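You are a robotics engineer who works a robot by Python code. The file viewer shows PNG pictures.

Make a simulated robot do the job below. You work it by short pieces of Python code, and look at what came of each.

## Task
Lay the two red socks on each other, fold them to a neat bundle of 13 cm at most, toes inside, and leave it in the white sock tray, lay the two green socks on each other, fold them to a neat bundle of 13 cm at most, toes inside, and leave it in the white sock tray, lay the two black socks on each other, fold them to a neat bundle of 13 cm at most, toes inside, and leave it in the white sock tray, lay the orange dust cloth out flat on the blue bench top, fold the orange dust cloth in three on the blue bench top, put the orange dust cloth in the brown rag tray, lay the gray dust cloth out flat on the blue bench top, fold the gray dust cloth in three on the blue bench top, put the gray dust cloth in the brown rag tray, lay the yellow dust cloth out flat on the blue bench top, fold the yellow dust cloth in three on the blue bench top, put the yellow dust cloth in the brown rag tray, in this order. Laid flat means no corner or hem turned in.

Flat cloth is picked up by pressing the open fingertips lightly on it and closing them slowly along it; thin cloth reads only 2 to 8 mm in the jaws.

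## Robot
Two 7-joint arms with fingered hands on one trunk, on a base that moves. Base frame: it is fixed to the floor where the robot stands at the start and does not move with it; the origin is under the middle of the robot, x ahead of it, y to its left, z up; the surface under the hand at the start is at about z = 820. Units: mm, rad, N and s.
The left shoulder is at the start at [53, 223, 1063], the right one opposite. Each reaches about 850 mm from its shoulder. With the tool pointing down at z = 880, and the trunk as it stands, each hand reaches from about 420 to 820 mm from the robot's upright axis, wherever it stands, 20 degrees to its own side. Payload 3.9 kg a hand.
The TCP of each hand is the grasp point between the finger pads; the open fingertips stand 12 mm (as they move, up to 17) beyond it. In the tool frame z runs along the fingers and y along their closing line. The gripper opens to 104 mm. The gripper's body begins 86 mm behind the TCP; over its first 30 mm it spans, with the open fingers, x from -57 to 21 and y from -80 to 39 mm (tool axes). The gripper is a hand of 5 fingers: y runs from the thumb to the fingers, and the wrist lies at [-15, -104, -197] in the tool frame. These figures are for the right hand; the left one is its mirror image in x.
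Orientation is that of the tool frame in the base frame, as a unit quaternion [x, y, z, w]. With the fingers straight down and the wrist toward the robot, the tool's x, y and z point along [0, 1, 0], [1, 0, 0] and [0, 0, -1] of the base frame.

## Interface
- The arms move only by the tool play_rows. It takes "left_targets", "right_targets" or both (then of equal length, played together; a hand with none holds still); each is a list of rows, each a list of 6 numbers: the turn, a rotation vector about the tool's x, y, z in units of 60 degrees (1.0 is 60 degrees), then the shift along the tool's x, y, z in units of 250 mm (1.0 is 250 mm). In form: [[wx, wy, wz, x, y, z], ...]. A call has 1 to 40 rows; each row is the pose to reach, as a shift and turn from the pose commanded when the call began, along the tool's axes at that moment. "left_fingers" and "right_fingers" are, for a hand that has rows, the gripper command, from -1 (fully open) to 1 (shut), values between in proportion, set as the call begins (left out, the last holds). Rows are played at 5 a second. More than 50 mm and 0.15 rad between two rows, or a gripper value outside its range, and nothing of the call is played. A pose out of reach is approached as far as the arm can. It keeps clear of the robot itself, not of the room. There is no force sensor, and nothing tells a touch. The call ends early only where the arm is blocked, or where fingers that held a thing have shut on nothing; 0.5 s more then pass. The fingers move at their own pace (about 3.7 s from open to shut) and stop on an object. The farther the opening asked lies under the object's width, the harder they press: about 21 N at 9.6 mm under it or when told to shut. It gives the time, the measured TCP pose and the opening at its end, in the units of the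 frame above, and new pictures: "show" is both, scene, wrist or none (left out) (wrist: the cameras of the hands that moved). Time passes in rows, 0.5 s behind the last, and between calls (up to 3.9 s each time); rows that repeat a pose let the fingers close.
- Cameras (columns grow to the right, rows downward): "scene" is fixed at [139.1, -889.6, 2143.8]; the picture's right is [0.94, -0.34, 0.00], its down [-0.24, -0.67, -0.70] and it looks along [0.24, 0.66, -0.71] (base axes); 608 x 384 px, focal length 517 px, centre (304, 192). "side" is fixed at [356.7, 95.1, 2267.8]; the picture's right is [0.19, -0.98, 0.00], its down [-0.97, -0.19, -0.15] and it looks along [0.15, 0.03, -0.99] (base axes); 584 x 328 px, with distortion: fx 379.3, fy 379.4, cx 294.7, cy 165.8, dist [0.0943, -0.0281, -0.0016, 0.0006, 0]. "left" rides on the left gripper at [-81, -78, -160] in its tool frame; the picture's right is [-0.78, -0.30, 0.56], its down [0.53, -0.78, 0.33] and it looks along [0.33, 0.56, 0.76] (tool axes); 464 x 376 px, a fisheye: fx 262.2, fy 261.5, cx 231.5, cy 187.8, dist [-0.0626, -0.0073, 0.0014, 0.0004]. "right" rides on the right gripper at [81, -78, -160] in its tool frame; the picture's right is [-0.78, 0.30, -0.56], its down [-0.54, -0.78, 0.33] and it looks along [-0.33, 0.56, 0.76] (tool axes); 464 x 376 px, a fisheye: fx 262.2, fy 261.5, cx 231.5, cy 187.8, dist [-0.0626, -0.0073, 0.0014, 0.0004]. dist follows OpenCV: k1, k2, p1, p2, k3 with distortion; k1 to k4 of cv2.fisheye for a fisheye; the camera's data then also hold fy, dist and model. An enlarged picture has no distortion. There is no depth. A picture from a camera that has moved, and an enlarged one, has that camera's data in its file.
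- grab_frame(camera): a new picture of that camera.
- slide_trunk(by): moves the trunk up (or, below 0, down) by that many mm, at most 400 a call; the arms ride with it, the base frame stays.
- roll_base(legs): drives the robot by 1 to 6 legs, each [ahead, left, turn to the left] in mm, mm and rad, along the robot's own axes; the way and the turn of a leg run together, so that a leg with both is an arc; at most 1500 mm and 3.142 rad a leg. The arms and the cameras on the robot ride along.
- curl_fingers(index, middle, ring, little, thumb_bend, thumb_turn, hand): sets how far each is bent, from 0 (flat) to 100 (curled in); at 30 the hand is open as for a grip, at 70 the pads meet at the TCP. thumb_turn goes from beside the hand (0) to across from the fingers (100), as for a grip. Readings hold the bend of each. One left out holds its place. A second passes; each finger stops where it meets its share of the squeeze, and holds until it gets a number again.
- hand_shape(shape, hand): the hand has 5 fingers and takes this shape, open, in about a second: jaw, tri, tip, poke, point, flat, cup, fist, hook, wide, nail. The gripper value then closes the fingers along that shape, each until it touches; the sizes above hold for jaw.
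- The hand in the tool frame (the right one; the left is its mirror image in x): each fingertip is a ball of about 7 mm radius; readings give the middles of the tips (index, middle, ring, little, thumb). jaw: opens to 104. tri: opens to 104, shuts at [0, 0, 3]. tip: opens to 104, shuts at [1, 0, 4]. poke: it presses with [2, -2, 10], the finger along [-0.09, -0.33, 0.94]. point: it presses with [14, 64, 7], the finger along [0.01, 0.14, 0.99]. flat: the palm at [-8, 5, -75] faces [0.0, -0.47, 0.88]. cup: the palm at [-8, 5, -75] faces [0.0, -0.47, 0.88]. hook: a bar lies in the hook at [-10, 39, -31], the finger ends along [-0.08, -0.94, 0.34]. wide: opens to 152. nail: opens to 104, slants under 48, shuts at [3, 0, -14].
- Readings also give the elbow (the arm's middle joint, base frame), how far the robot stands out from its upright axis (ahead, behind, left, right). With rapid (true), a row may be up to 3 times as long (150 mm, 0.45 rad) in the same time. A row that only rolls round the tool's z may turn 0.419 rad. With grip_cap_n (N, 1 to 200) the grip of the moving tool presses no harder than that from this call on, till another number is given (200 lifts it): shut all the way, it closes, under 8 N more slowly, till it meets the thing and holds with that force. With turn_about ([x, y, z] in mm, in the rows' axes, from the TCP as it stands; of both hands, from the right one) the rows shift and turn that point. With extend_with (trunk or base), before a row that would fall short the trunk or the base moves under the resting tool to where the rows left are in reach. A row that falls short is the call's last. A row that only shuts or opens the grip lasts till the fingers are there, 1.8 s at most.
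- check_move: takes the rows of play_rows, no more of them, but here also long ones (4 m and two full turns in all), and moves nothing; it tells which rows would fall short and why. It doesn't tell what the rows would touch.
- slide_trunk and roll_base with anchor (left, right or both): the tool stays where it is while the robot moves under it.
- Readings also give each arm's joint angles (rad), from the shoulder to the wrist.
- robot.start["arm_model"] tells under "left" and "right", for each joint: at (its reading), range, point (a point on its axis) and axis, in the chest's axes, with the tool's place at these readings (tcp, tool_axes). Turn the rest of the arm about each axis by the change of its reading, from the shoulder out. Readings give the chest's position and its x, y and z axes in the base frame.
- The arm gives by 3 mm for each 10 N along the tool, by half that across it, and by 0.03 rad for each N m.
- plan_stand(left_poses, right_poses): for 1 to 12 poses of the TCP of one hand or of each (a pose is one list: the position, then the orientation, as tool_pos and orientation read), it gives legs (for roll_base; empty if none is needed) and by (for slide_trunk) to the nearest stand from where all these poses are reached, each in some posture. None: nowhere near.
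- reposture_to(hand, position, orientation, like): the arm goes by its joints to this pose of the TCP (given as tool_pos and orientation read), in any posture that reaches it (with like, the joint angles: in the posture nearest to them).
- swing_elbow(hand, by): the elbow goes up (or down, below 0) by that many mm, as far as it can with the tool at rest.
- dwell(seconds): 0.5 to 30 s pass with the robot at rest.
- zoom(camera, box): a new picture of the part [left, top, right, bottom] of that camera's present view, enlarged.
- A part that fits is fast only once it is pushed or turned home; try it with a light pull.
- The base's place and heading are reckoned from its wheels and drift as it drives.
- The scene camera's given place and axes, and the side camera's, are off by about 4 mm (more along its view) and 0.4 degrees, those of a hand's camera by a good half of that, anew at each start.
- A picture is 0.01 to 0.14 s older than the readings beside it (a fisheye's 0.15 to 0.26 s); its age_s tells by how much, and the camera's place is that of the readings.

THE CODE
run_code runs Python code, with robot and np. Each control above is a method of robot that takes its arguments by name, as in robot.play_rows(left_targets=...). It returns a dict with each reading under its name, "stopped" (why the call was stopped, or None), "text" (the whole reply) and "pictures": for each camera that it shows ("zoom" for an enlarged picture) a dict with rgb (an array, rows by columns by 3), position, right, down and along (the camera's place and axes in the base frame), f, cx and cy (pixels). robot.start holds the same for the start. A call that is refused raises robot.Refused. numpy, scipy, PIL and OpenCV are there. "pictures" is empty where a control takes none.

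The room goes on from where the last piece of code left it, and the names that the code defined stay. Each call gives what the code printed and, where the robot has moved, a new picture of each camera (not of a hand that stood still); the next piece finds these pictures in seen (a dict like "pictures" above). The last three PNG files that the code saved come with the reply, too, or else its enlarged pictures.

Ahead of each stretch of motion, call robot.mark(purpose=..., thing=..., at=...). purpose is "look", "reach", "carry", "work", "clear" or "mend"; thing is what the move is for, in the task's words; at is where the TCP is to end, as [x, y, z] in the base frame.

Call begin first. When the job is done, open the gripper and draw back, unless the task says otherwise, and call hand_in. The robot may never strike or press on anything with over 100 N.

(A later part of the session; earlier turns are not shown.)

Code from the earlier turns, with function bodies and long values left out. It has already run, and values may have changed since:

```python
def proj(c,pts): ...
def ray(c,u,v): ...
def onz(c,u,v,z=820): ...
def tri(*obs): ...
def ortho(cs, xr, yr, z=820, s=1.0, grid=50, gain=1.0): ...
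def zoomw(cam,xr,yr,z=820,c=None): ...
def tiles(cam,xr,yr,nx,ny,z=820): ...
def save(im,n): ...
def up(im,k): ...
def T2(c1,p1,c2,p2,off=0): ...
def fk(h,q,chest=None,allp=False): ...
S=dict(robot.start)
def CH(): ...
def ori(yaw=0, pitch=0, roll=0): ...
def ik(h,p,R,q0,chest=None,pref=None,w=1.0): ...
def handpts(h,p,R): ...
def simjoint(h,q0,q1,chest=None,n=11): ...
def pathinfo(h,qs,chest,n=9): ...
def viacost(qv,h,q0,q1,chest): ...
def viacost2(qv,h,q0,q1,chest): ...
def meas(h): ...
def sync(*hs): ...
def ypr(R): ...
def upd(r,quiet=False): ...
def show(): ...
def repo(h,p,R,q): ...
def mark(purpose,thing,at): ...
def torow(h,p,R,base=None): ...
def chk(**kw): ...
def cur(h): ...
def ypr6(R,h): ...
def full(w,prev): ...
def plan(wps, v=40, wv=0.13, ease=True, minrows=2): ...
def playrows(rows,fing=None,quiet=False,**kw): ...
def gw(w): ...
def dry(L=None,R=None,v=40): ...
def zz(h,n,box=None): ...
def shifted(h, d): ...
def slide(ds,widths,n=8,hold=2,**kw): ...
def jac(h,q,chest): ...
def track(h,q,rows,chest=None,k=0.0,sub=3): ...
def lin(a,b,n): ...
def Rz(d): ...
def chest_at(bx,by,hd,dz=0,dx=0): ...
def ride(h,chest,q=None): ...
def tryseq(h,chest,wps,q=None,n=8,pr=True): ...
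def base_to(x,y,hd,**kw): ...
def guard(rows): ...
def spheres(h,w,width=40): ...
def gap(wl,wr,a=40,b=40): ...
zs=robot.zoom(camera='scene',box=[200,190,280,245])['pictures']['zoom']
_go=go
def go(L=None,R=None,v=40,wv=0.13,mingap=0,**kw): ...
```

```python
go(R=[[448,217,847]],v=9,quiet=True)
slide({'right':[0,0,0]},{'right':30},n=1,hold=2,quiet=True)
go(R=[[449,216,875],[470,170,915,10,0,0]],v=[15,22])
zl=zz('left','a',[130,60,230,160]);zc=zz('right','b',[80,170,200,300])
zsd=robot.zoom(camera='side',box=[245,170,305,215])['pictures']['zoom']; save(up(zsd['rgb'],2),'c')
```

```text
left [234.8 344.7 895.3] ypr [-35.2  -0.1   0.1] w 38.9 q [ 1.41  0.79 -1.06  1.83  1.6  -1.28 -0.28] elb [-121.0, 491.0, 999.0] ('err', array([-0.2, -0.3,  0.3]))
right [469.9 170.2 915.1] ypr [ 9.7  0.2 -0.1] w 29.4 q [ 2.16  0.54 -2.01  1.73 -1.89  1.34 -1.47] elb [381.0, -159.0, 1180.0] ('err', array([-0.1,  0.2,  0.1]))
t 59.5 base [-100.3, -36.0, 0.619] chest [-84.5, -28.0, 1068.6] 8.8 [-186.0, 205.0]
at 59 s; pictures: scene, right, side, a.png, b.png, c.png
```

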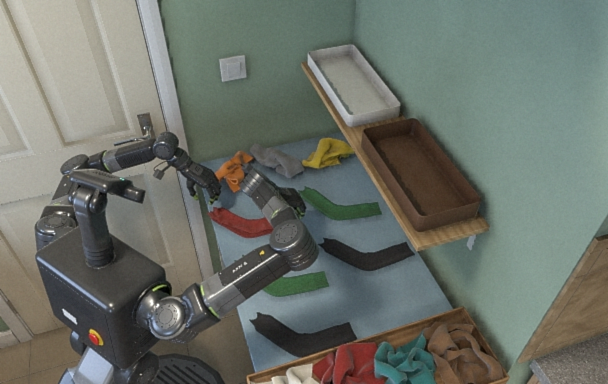

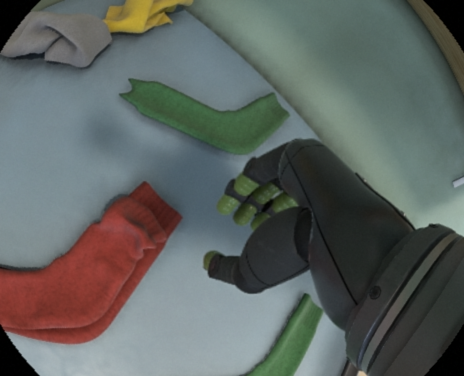

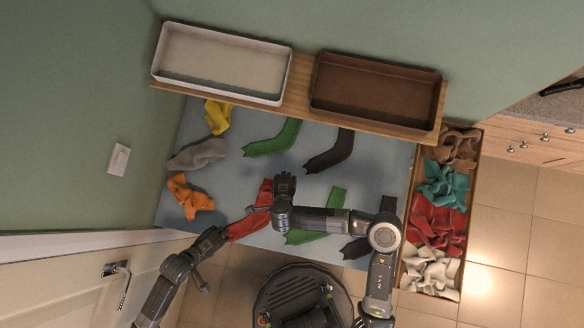

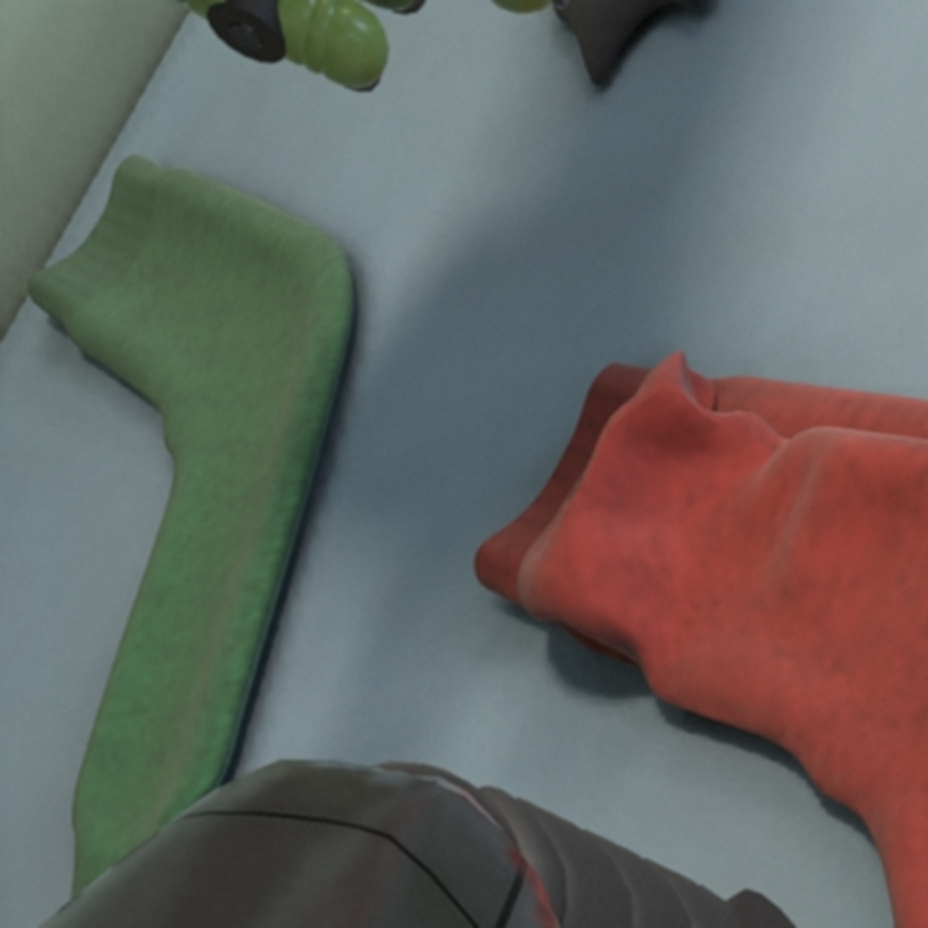

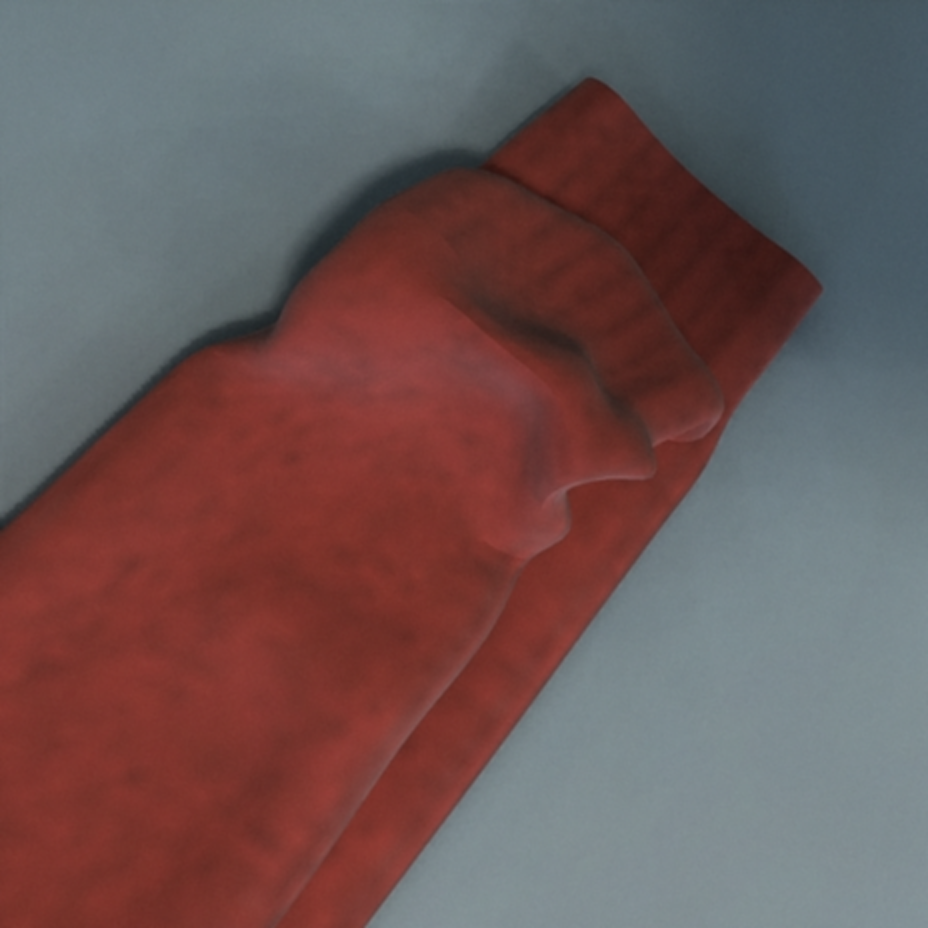

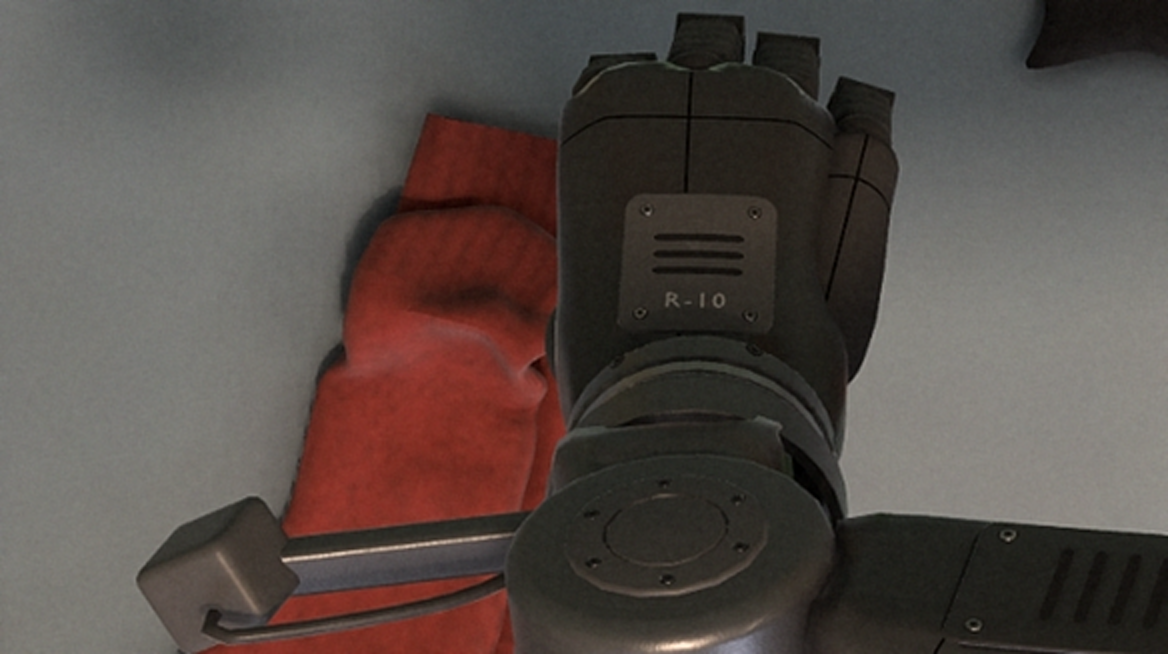

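```python
zt=zz('left','a',[200,140,330,280])
gl=robot.grab_frame(camera='left')['pictures']['left']; gr=robot.grab_frame(camera='right')['pictures']['right']
A=ortho([gl,zt],(215,535),(160,390),z=828,s=2.5,grid=20,gain=1.3); B=ortho([gr,zc],(215,535),(160,390),z=830,s=2.5,grid=20,gain=1.3)
save(np.hstack([A,B]),'c')
zs=robot.zoom(camera='scene',box=[200,190,290,245])['pictures']['zoom'];save(up(zs['rgb'],2),'b')
```

```text
at 59 s; pictures: a.png, c.png, b.png
```

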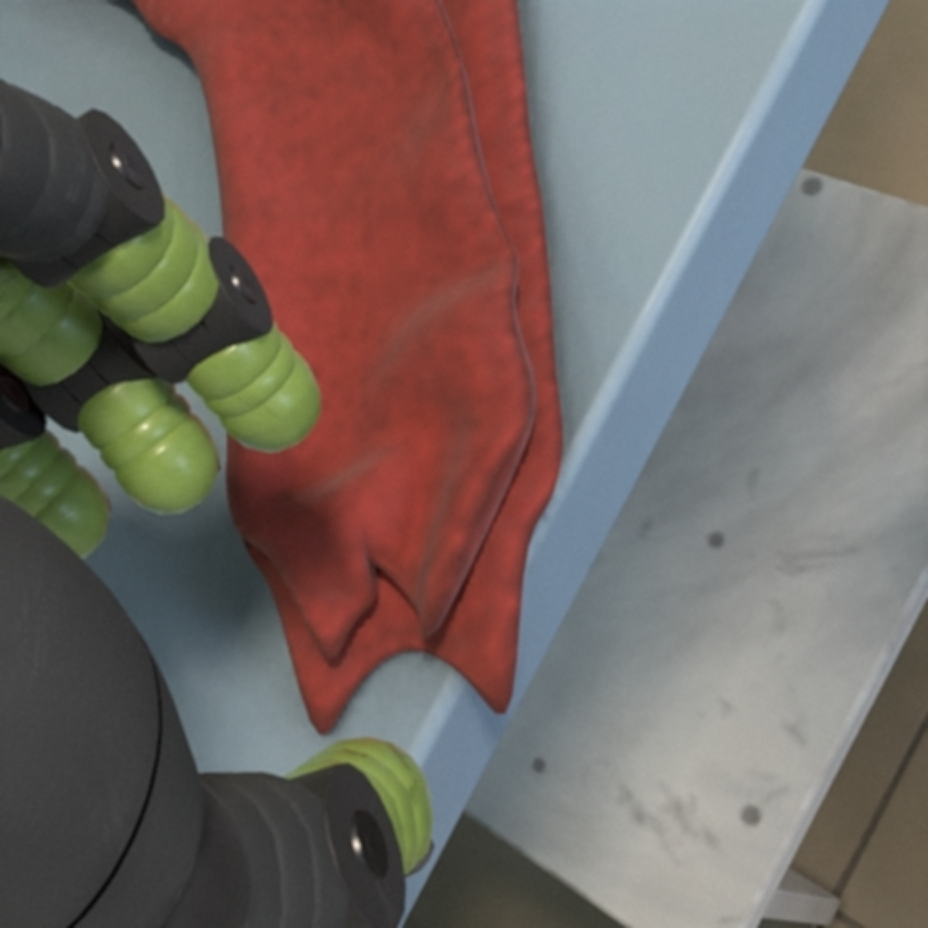

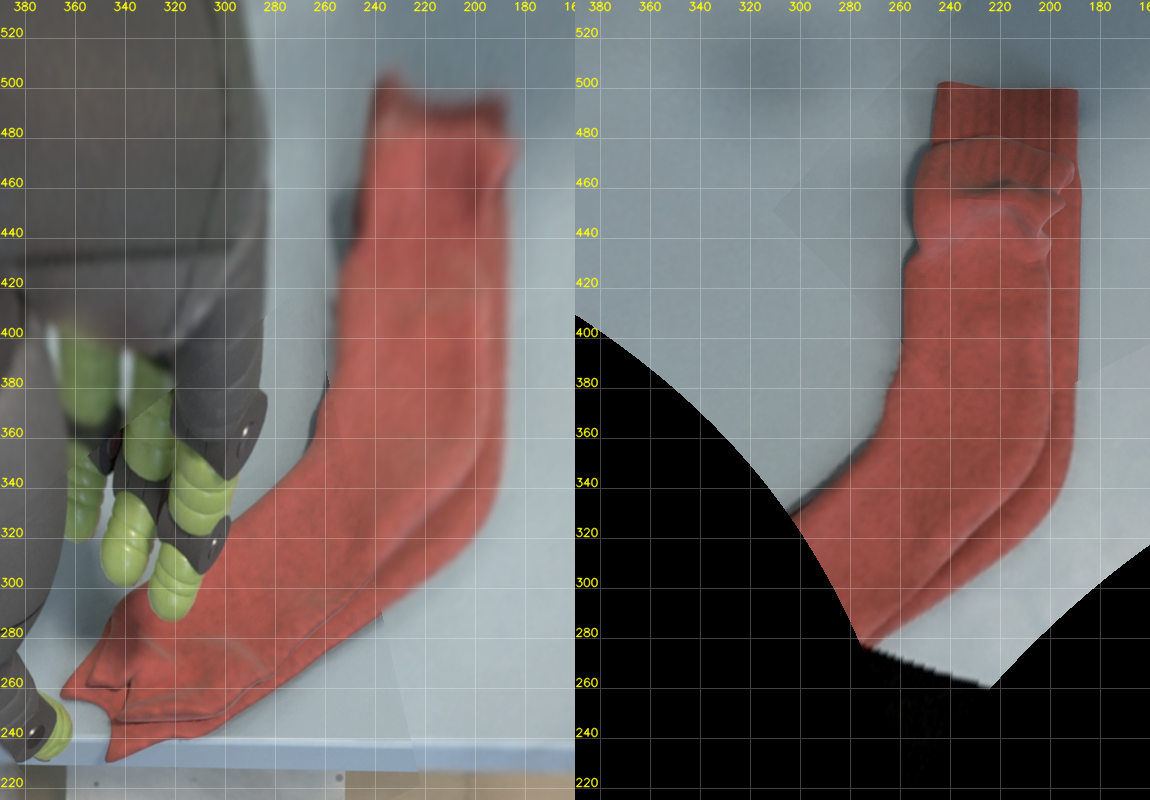

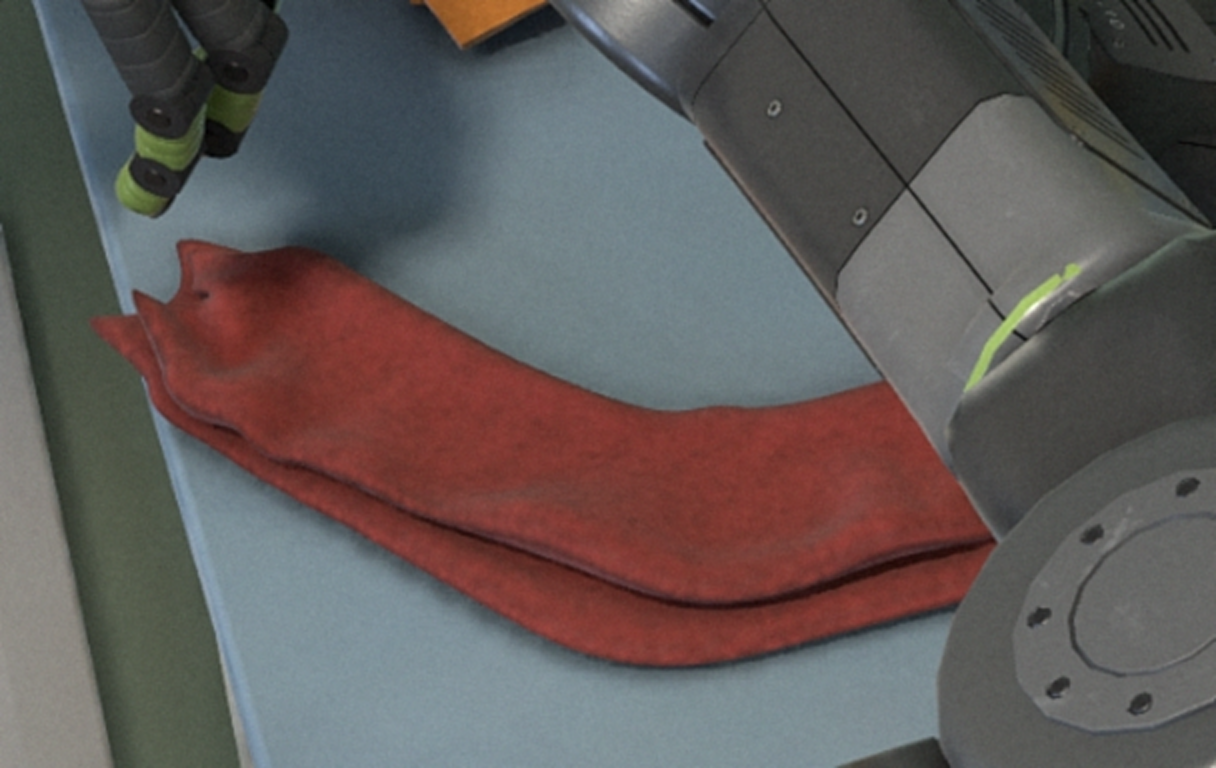

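```python
mark('reach','red socks',[264,332,833])
go(L=[[260,335,862,-53,4,0],[264,332,833]],R=[[515,100,925,15,0,0],[530,70,925]],wl=36,v=[22,12])
slide({'left':[0,15,1]},{'left':0},n=6,hold=3)
print(S['left_fingertips'])
zz('left','a');zs=robot.zoom(camera='scene',box=[200,190,290,245])['pictures']['zoom'];save(up(zs['rgb'],2),'b')
```

```text
left [263.9 331.6 833.6] ypr [-53.1   3.9   0.1] w 37.3 q [ 1.3   0.67 -1.08  1.61  1.72 -1.25 -0.75] elb [-91.0, 474.0, 964.0] ('err', array([-0.1, -0.4,  0.6]))
right [530.5  69.9 924.9] ypr [15.  -0.  -0.2] w 29.4 q [ 2.23  0.87 -2.06  1.81 -1.92  1.22 -1.78] elb [377.0, -267.0, 1165.0] ('err', array([ 0.5, -0.1, -0.1]))
t 62.5 base [-100.3, -36.0, 0.619] chest [-84.4, -29.0, 1069.0] 8.7 [-186.0, 205.0]
left [273.2 319.8 834.5] ypr [-53.1   3.8   0.3] w 0.0 q [ 1.31  0.64 -1.09  1.6   1.7  -1.24 -0.72] elb [-81.0, 470.0, 963.0] ('err', array([ 0.2, -0.2,  1.5]))
right [530.4  69.9 924.9] ypr [15.  -0.  -0.2] w 29.4 q [ 2.23  0.87 -2.06  1.81 -1.92  1.22 -1.78] elb [377.0, -267.0, 1165.0] ('err', array([ 0.4, -0.1, -0.1]))
t 64.8 base [-100.3, -36.0, 0.619] chest [-84.6, -29.1, 1069.0] 8.7 [-186.0, 205.0]
[[-3.7, 4.6, 5.0], [10.5, 2.3, 3.9], [27.6, -0.2, 0.5], [42.6, 1.5, -12.0], [-0.5, -8.9, 4.2]]
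at 65 s; pictures: scene, right, left, side, a.png, b.png
```

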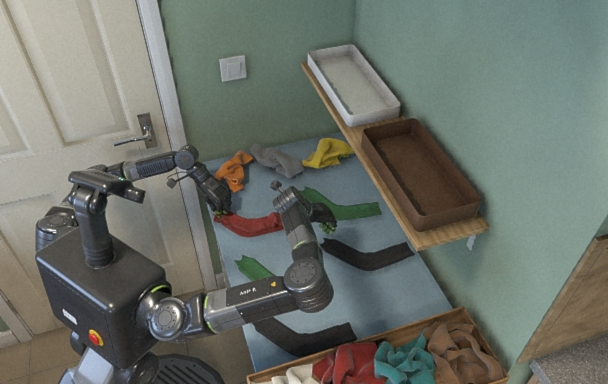

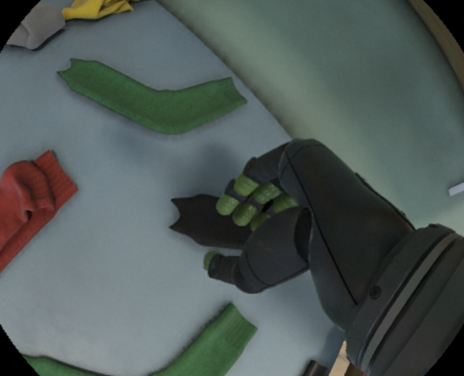

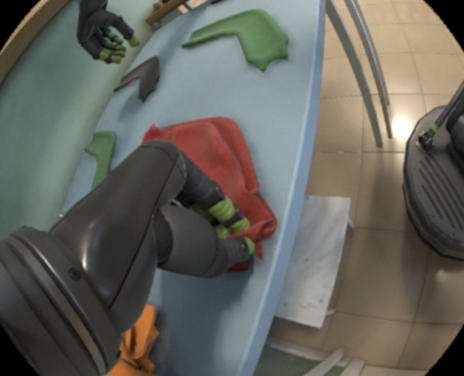

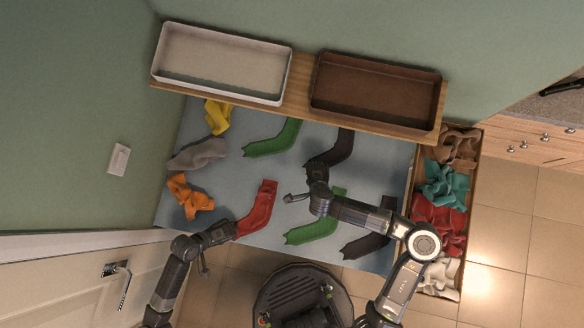

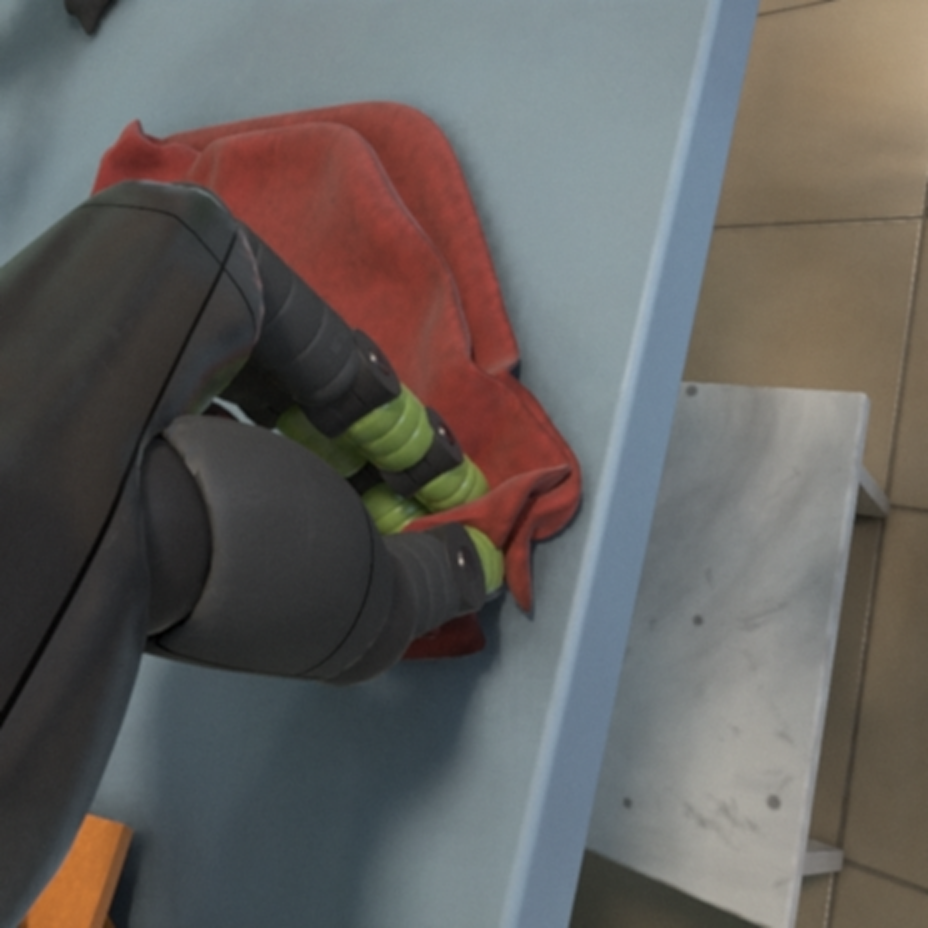

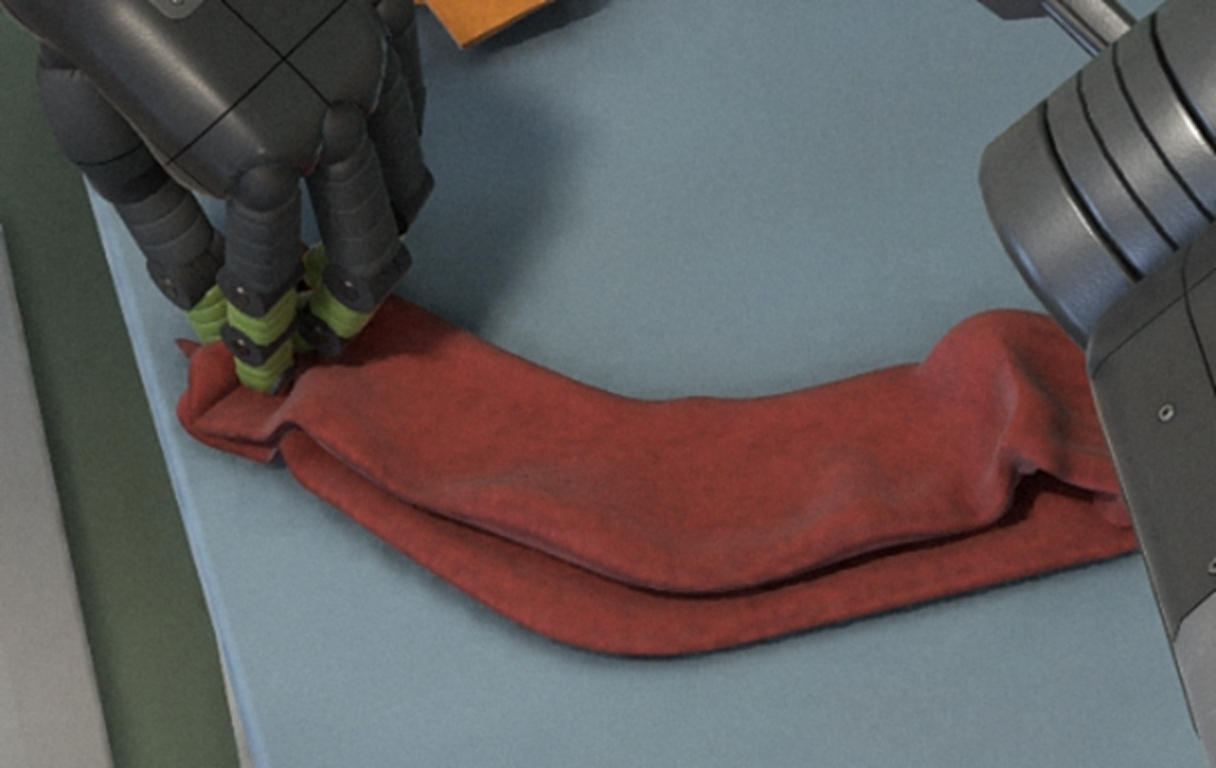

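```python
mark('work','red socks',[350,246,850])
go(L=[[279,312,858,-52,0,0],[297,288,880,-47,-10,0]],v=14)
zz('left','a');zs=robot.zoom(camera='scene',box=[200,190,290,245])['pictures']['zoom'];save(up(zs['rgb'],2),'b')
```

```text
left [296.7 287.7 879.7] ypr [-47.1 -10.    0.1] w 0.0 q [ 1.54  0.46 -1.21  1.57  1.57 -1.4  -0.38] elb [-15.0, 452.0, 1015.0] ('err', array([-0.3, -0.3, -0.3]))
right [530.1  70.4 925.4] ypr [15.  -0.  -0.2] w 29.4 q [ 2.23  0.87 -2.06  1.81 -1.92  1.23 -1.78] elb [377.0, -267.0, 1165.0] ('err', array([0.1, 0.4, 0.4]))
t 66.9 base [-100.3, -36.0, 0.619] chest [-83.9, -28.9, 1068.8] 8.8 [-186.0, 205.0]
at 67 s; pictures: scene, left, side, a.png, b.png
```

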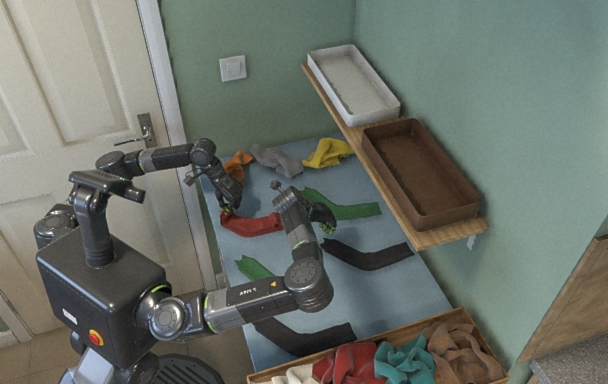

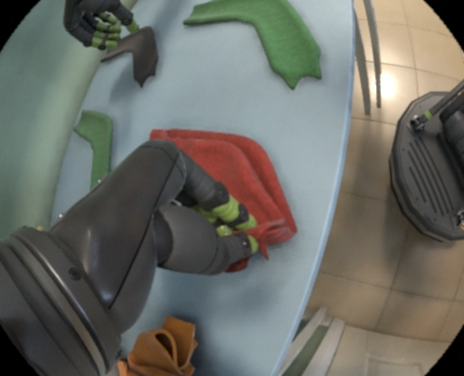

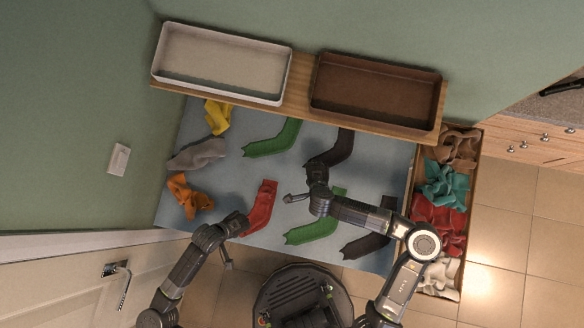

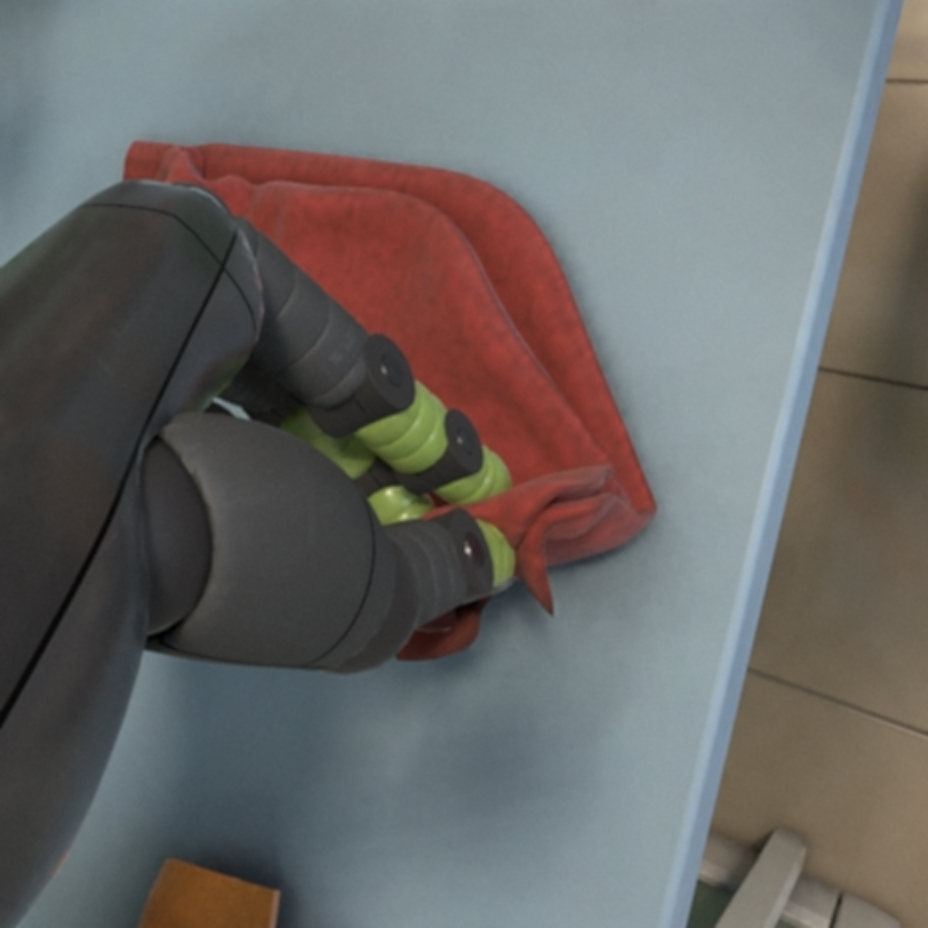

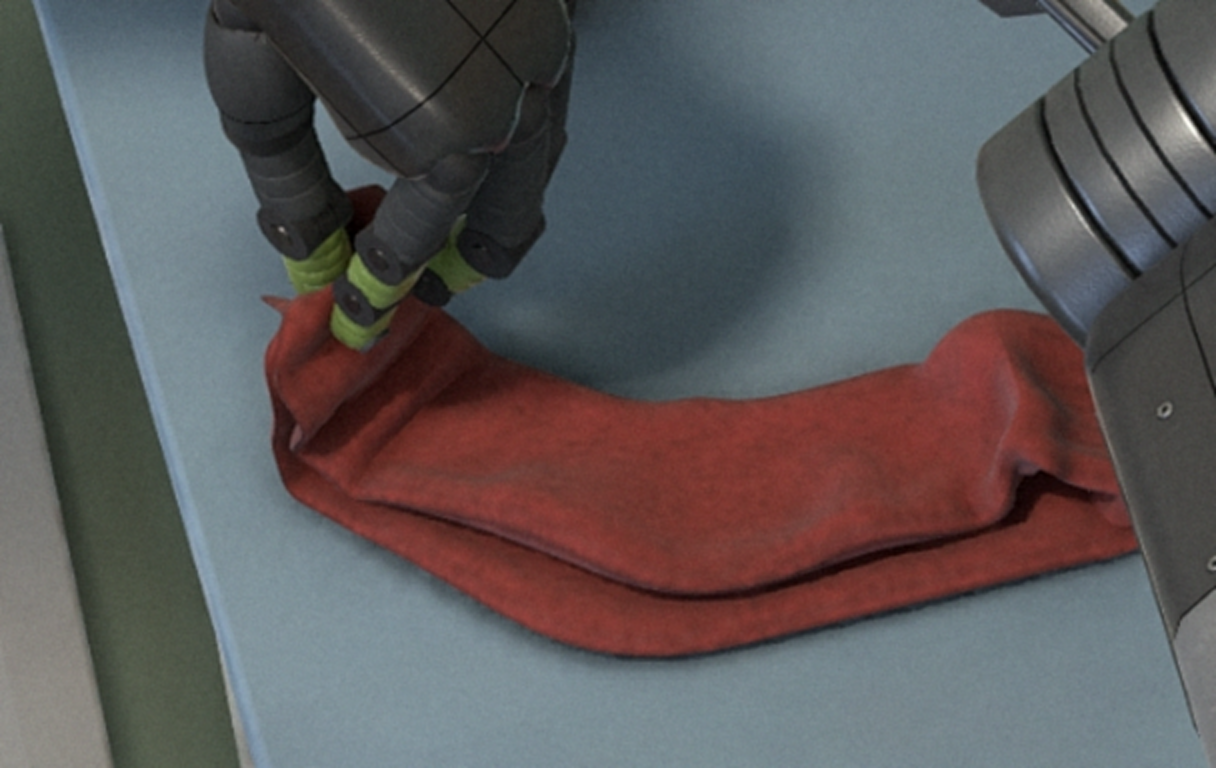

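```python
go(L=[[322,264,884,-40,-22,0],[348,248,868,-33,-32,0],[361,240,850,-30,-35,0]],v=15)
zz('left','a',[150,120,370,340]);zs=robot.zoom(camera='scene',box=[200,190,290,245])['pictures']['zoom'];save(up(zs['rgb'],2),'b')
```

```text
left [361.3 239.9 849.9] ypr [-30.2 -34.9   0.2] w 0.0 q [ 1.7  -0.04 -1.49  0.97  1.51 -1.59 -0.13] elb [102.0, 337.0, 1058.0] ('err', array([ 0.3, -0.1, -0.1]))
right [530.4  70.2 925.2] ypr [15.  -0.  -0.2] w 29.4 q [ 2.23  0.87 -2.06  1.81 -1.92  1.23 -1.78] elb [377.0, -266.0, 1166.0] ('err', array([0.4, 0.2, 0.2]))
t 69.4 base [-100.3, -36.0, 0.619] chest [-83.0, -29.7, 1068.7] 8.8 [-186.0, 205.0]
at 69 s; pictures: scene, left, side, a.png, b.png
```

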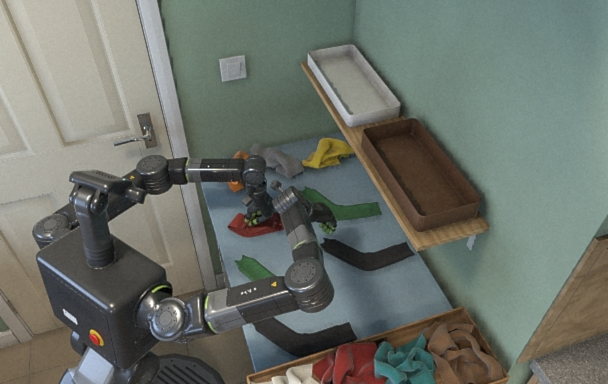

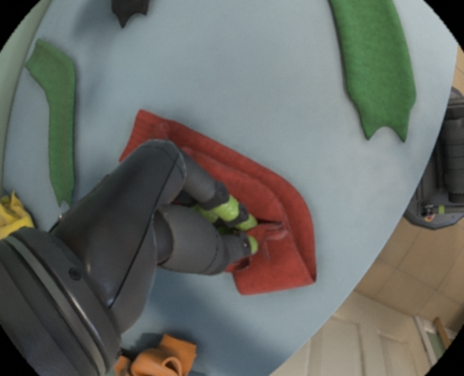

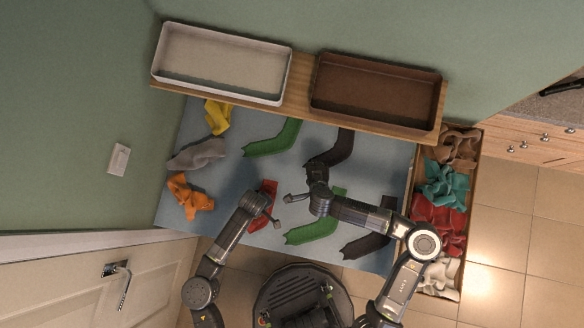

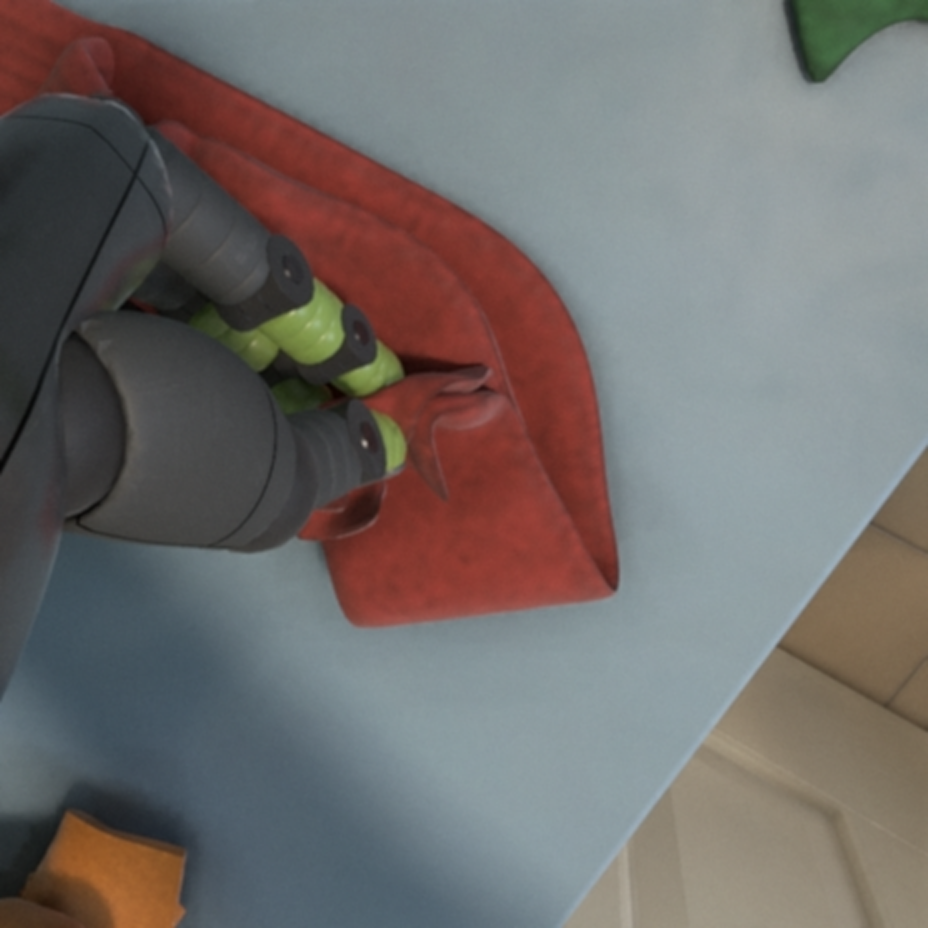

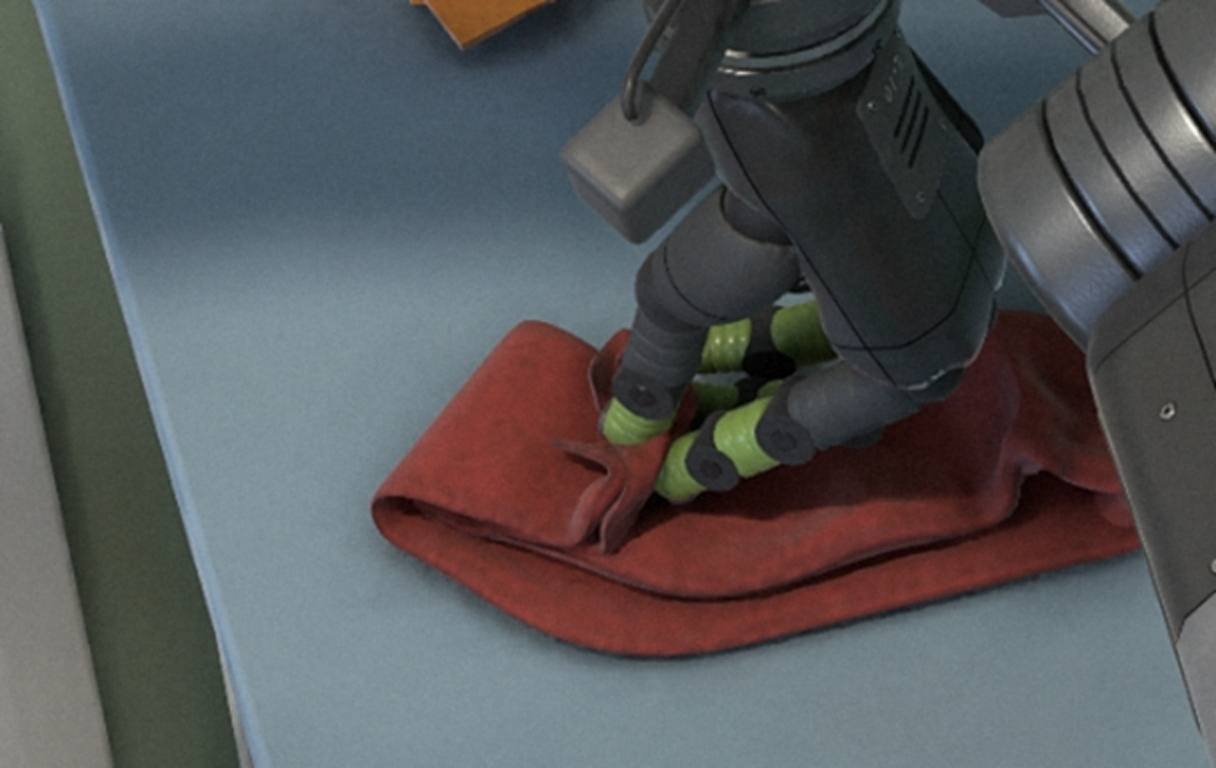

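```python
mark('clear','red socks',[270,310,925])
slide({'left':[0,0,0]},{'left':22},n=1,hold=2,quiet=True)
go(L=[[368,236,875,-30,-30,0],[335,262,915,-35,-12,0],[270,320,930,-40,0,0]],v=[14,30,35])
def look(xr,yr,z=828,s=2.5,cams=('side',),n='c',grid=20):
    ims=[]
    for c in cams:
        if c in('side','scene'):
            ny=max(1,int(round((yr[1]-yr[0])/330))); nx=max(1,int(round((xr[1]-xr[0])/200)))
            T=tiles(c,xr,yr,nx,ny,z)
        else:
            g=robot.grab_frame(camera=c)['pictures'][c]; T=[g]
            try: T.append(zoomw(c,xr,yr,z,g))
            except Exception as e: pass
        ims.append(ortho(T,xr,yr,z=z,s=s,grid=grid,gain=1.3))
    save(np.hstack(ims),n); return ims
look((260,520),(160,320),cams=('side','left','scene'),z=830)
zz('left','a',[150,70,370,290]);zs=robot.zoom(camera='scene',box=[210,190,300,245])['pictures']['zoom'];save(up(zs['rgb'],2),'b')
```

```text
left [269.  320.5 930.1] ypr [-39.9   0.1  -0. ] w 21.8 q [ 1.55  0.67 -1.13  1.71  1.68 -1.3  -0.32] elb [-77.0, 483.0, 1028.0] ('err', array([-1. ,  0.5,  0.1]))
right [530.3  70.5 925.2] ypr [15.  -0.  -0.2] w 29.4 q [ 2.23  0.87 -2.06  1.81 -1.92  1.22 -1.78] elb [377.0, -267.0, 1166.0] ('err', array([0.3, 0.5, 0.2]))
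t 73.2 base [-100.3, -36.0, 0.619] chest [-84.1, -28.9, 1069.1] 8.7 [-186.0, 205.0]
at 73 s; pictures: scene, left, side, c.png, a.png, b.png
```

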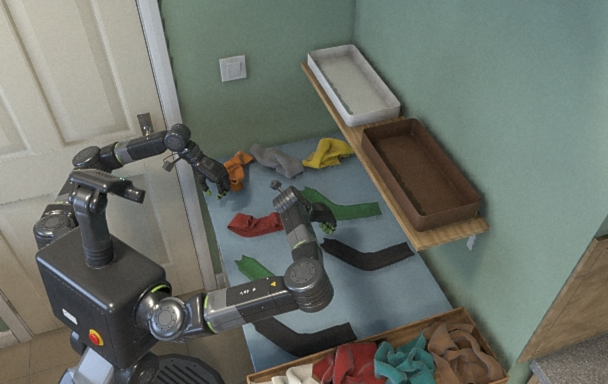

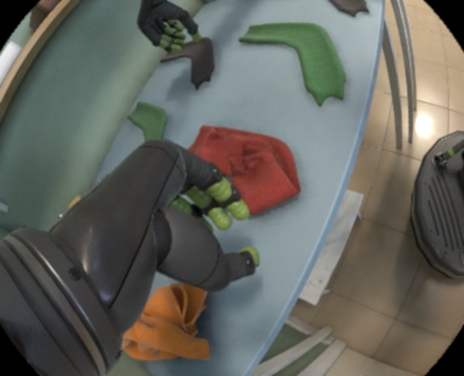

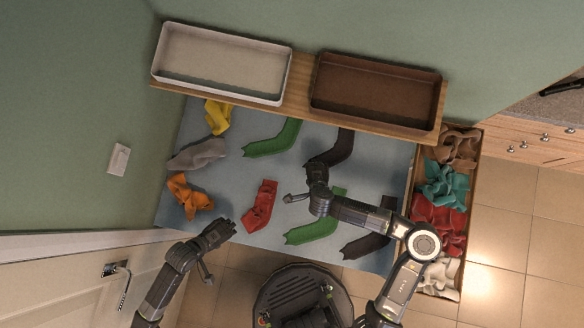

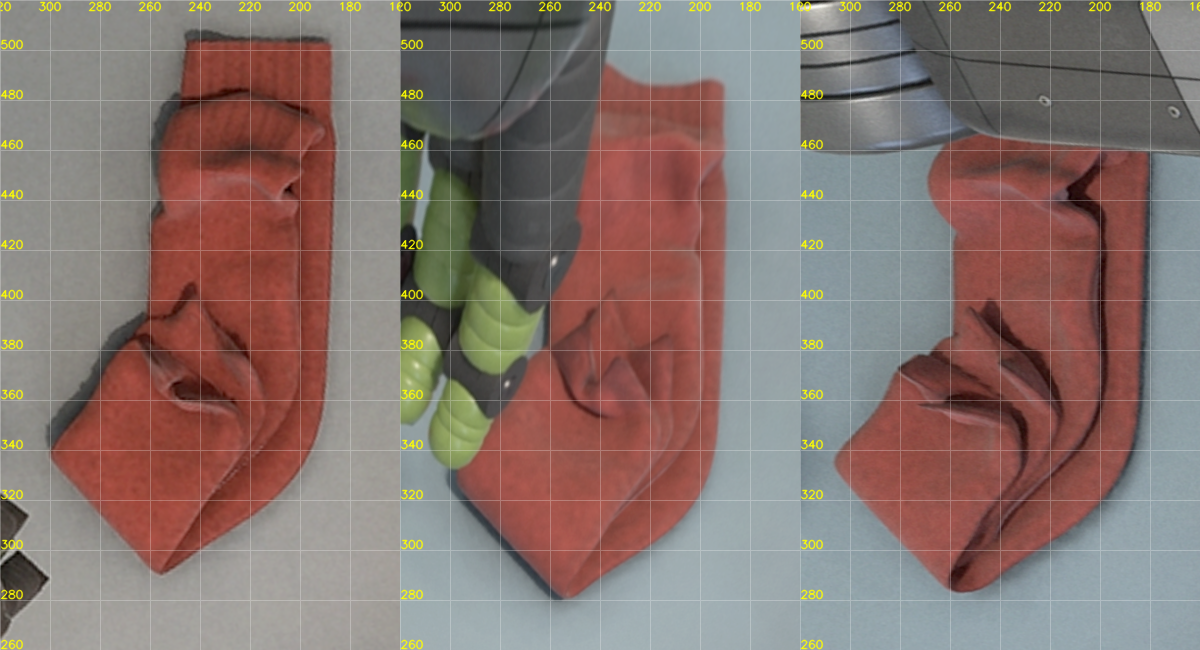

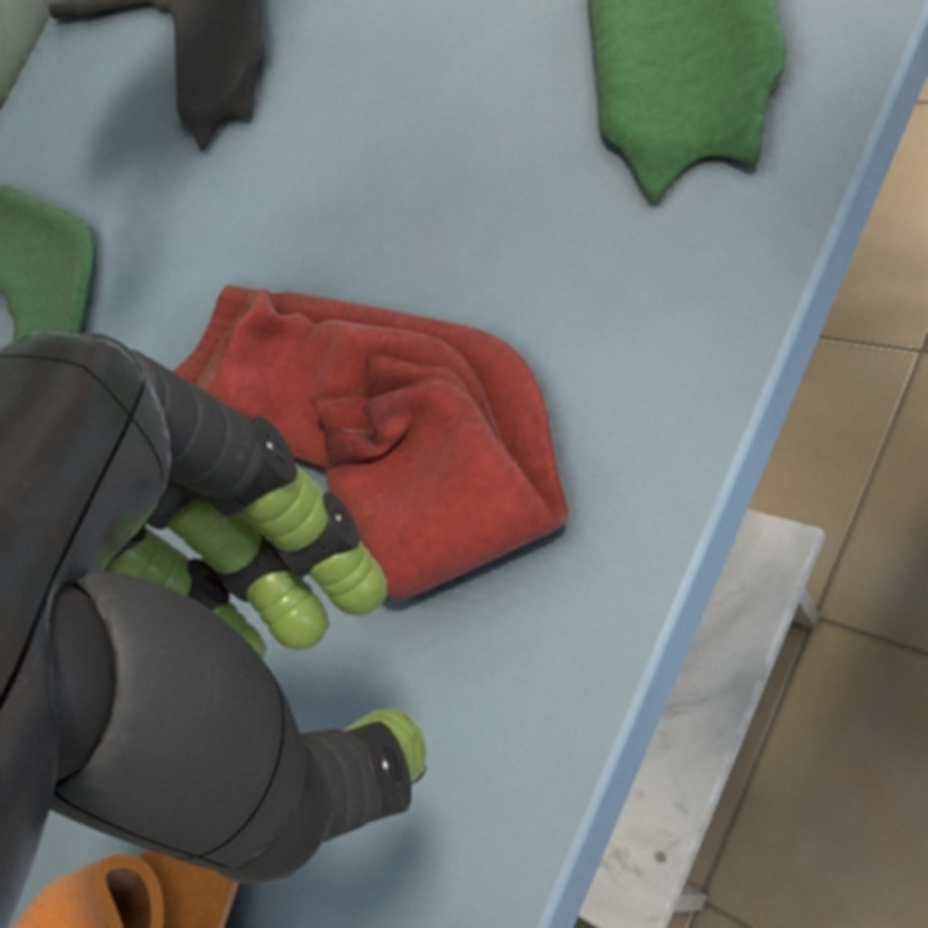

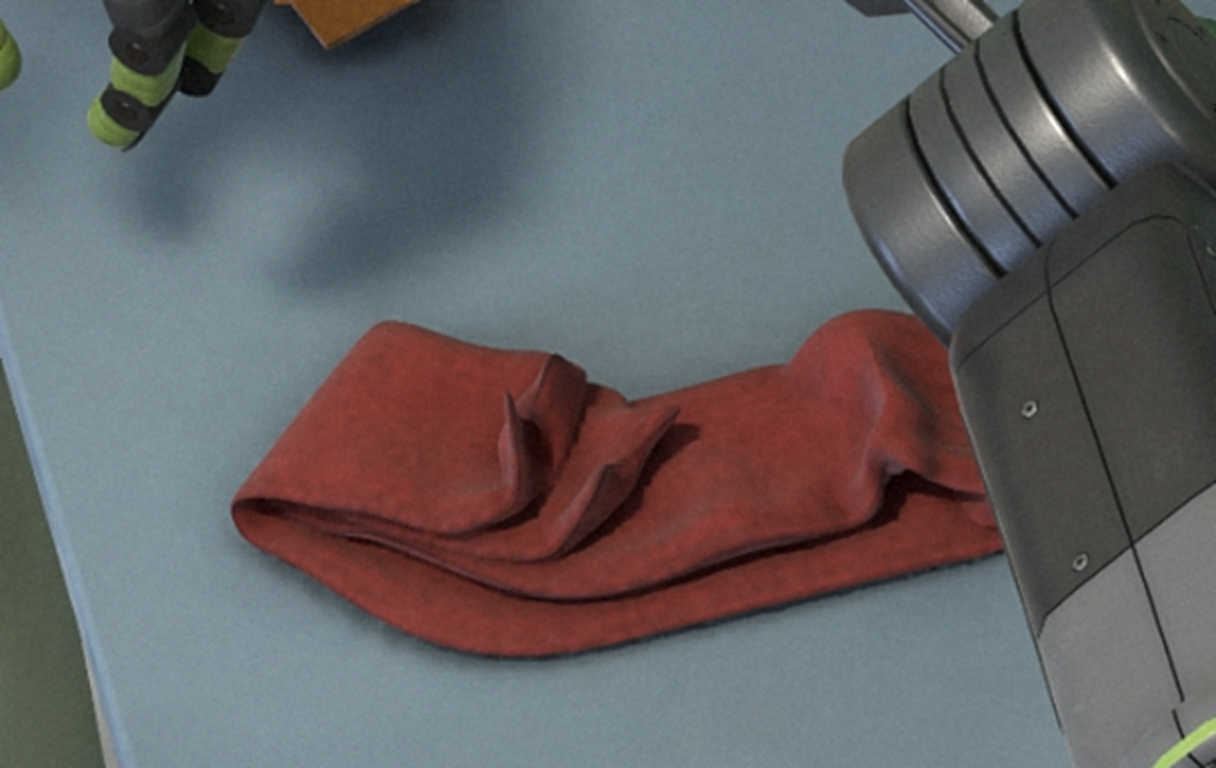

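```python
def slide(ds,widths,n=8,hold=2,lag=0,**kw):
    rows={}
    for h,d in ds.items():
        a=cur(h); b=np.array(shifted(h,d)); r=[]
        for i in range(1,n+lag+1):
            w=a+(b-a)*max(0,i-lag)/n; w[2]=a[2]+(b[2]-a[2])*min(1,i/1.5); r.append(w)
        rows[h]=np.array(r+[b]*hold)
    return playrows(rows,{h:gw(w) for h,w in widths.items()},**kw)
mark('reach','red socks',[483,216,832])
go(L=[[440,235,900,-8,-2,0],[482,216,862,-2,-4,0],[483,216,832]],R=[[545,20,925],[548,5,925],[548,0,925]],wl=32,v=[35,22,12])
zz('left','a')
slide({'left':[0,-12,0]},{'left':0},n=5,hold=2,lag=2)
zz('left','b');zs=robot.zoom(camera='scene',box=[210,180,300,245])['pictures']['zoom'];save(up(zs['rgb'],2),'c')
```

```text
left [483.1 215.7 833.7] ypr [-2.2 -4.1  0.1] w 31.4 q [ 1.63 -0.06 -1.48  0.96  1.22 -1.06  0.41] elb [103.0, 332.0, 1034.0] ('err', array([ 0.1, -0.3,  1.7]))
right [ 5.481e+02 -2.000e-01  9.248e+02] ypr [15.  -0.  -0.2] w 29.4 q [ 2.3   1.07 -2.11  1.88 -1.93  1.2  -1.92] elb [359.0, -329.0, 1148.0] ('err', array([ 0.1, -0.2, -0.2]))
t 76.3 base [-100.3, -36.0, 0.619] chest [-83.3, -30.1, 1068.4] 8.8 [-186.0, 205.0]
left [471.8 216.3 834.9] ypr [-2.1 -3.9  0.1] w 0.0 q [ 1.63 -0.01 -1.48  1.05  1.2  -1.07  0.46] elb [96.0, 345.0, 1034.0] ('err', array([ 0.8, -0.1,  2.1]))
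right [ 5.482e+02 -1.000e-01  9.248e+02] ypr [15.  -0.  -0.2] w 29.4 q [ 2.3   1.07 -2.11  1.88 -1.93  1.2  -1.92] elb [359.0, -329.0, 1148.0] ('err', array([ 0.2, -0.1, -0.2]))
t 79.3 base [-100.3, -36.0, 0.619] chest [-83.2, -30.1, 1068.4] 8.8 [-186.0, 205.0]
at 79 s; pictures: scene, right, left, side, a.png, b.png, c.png
```

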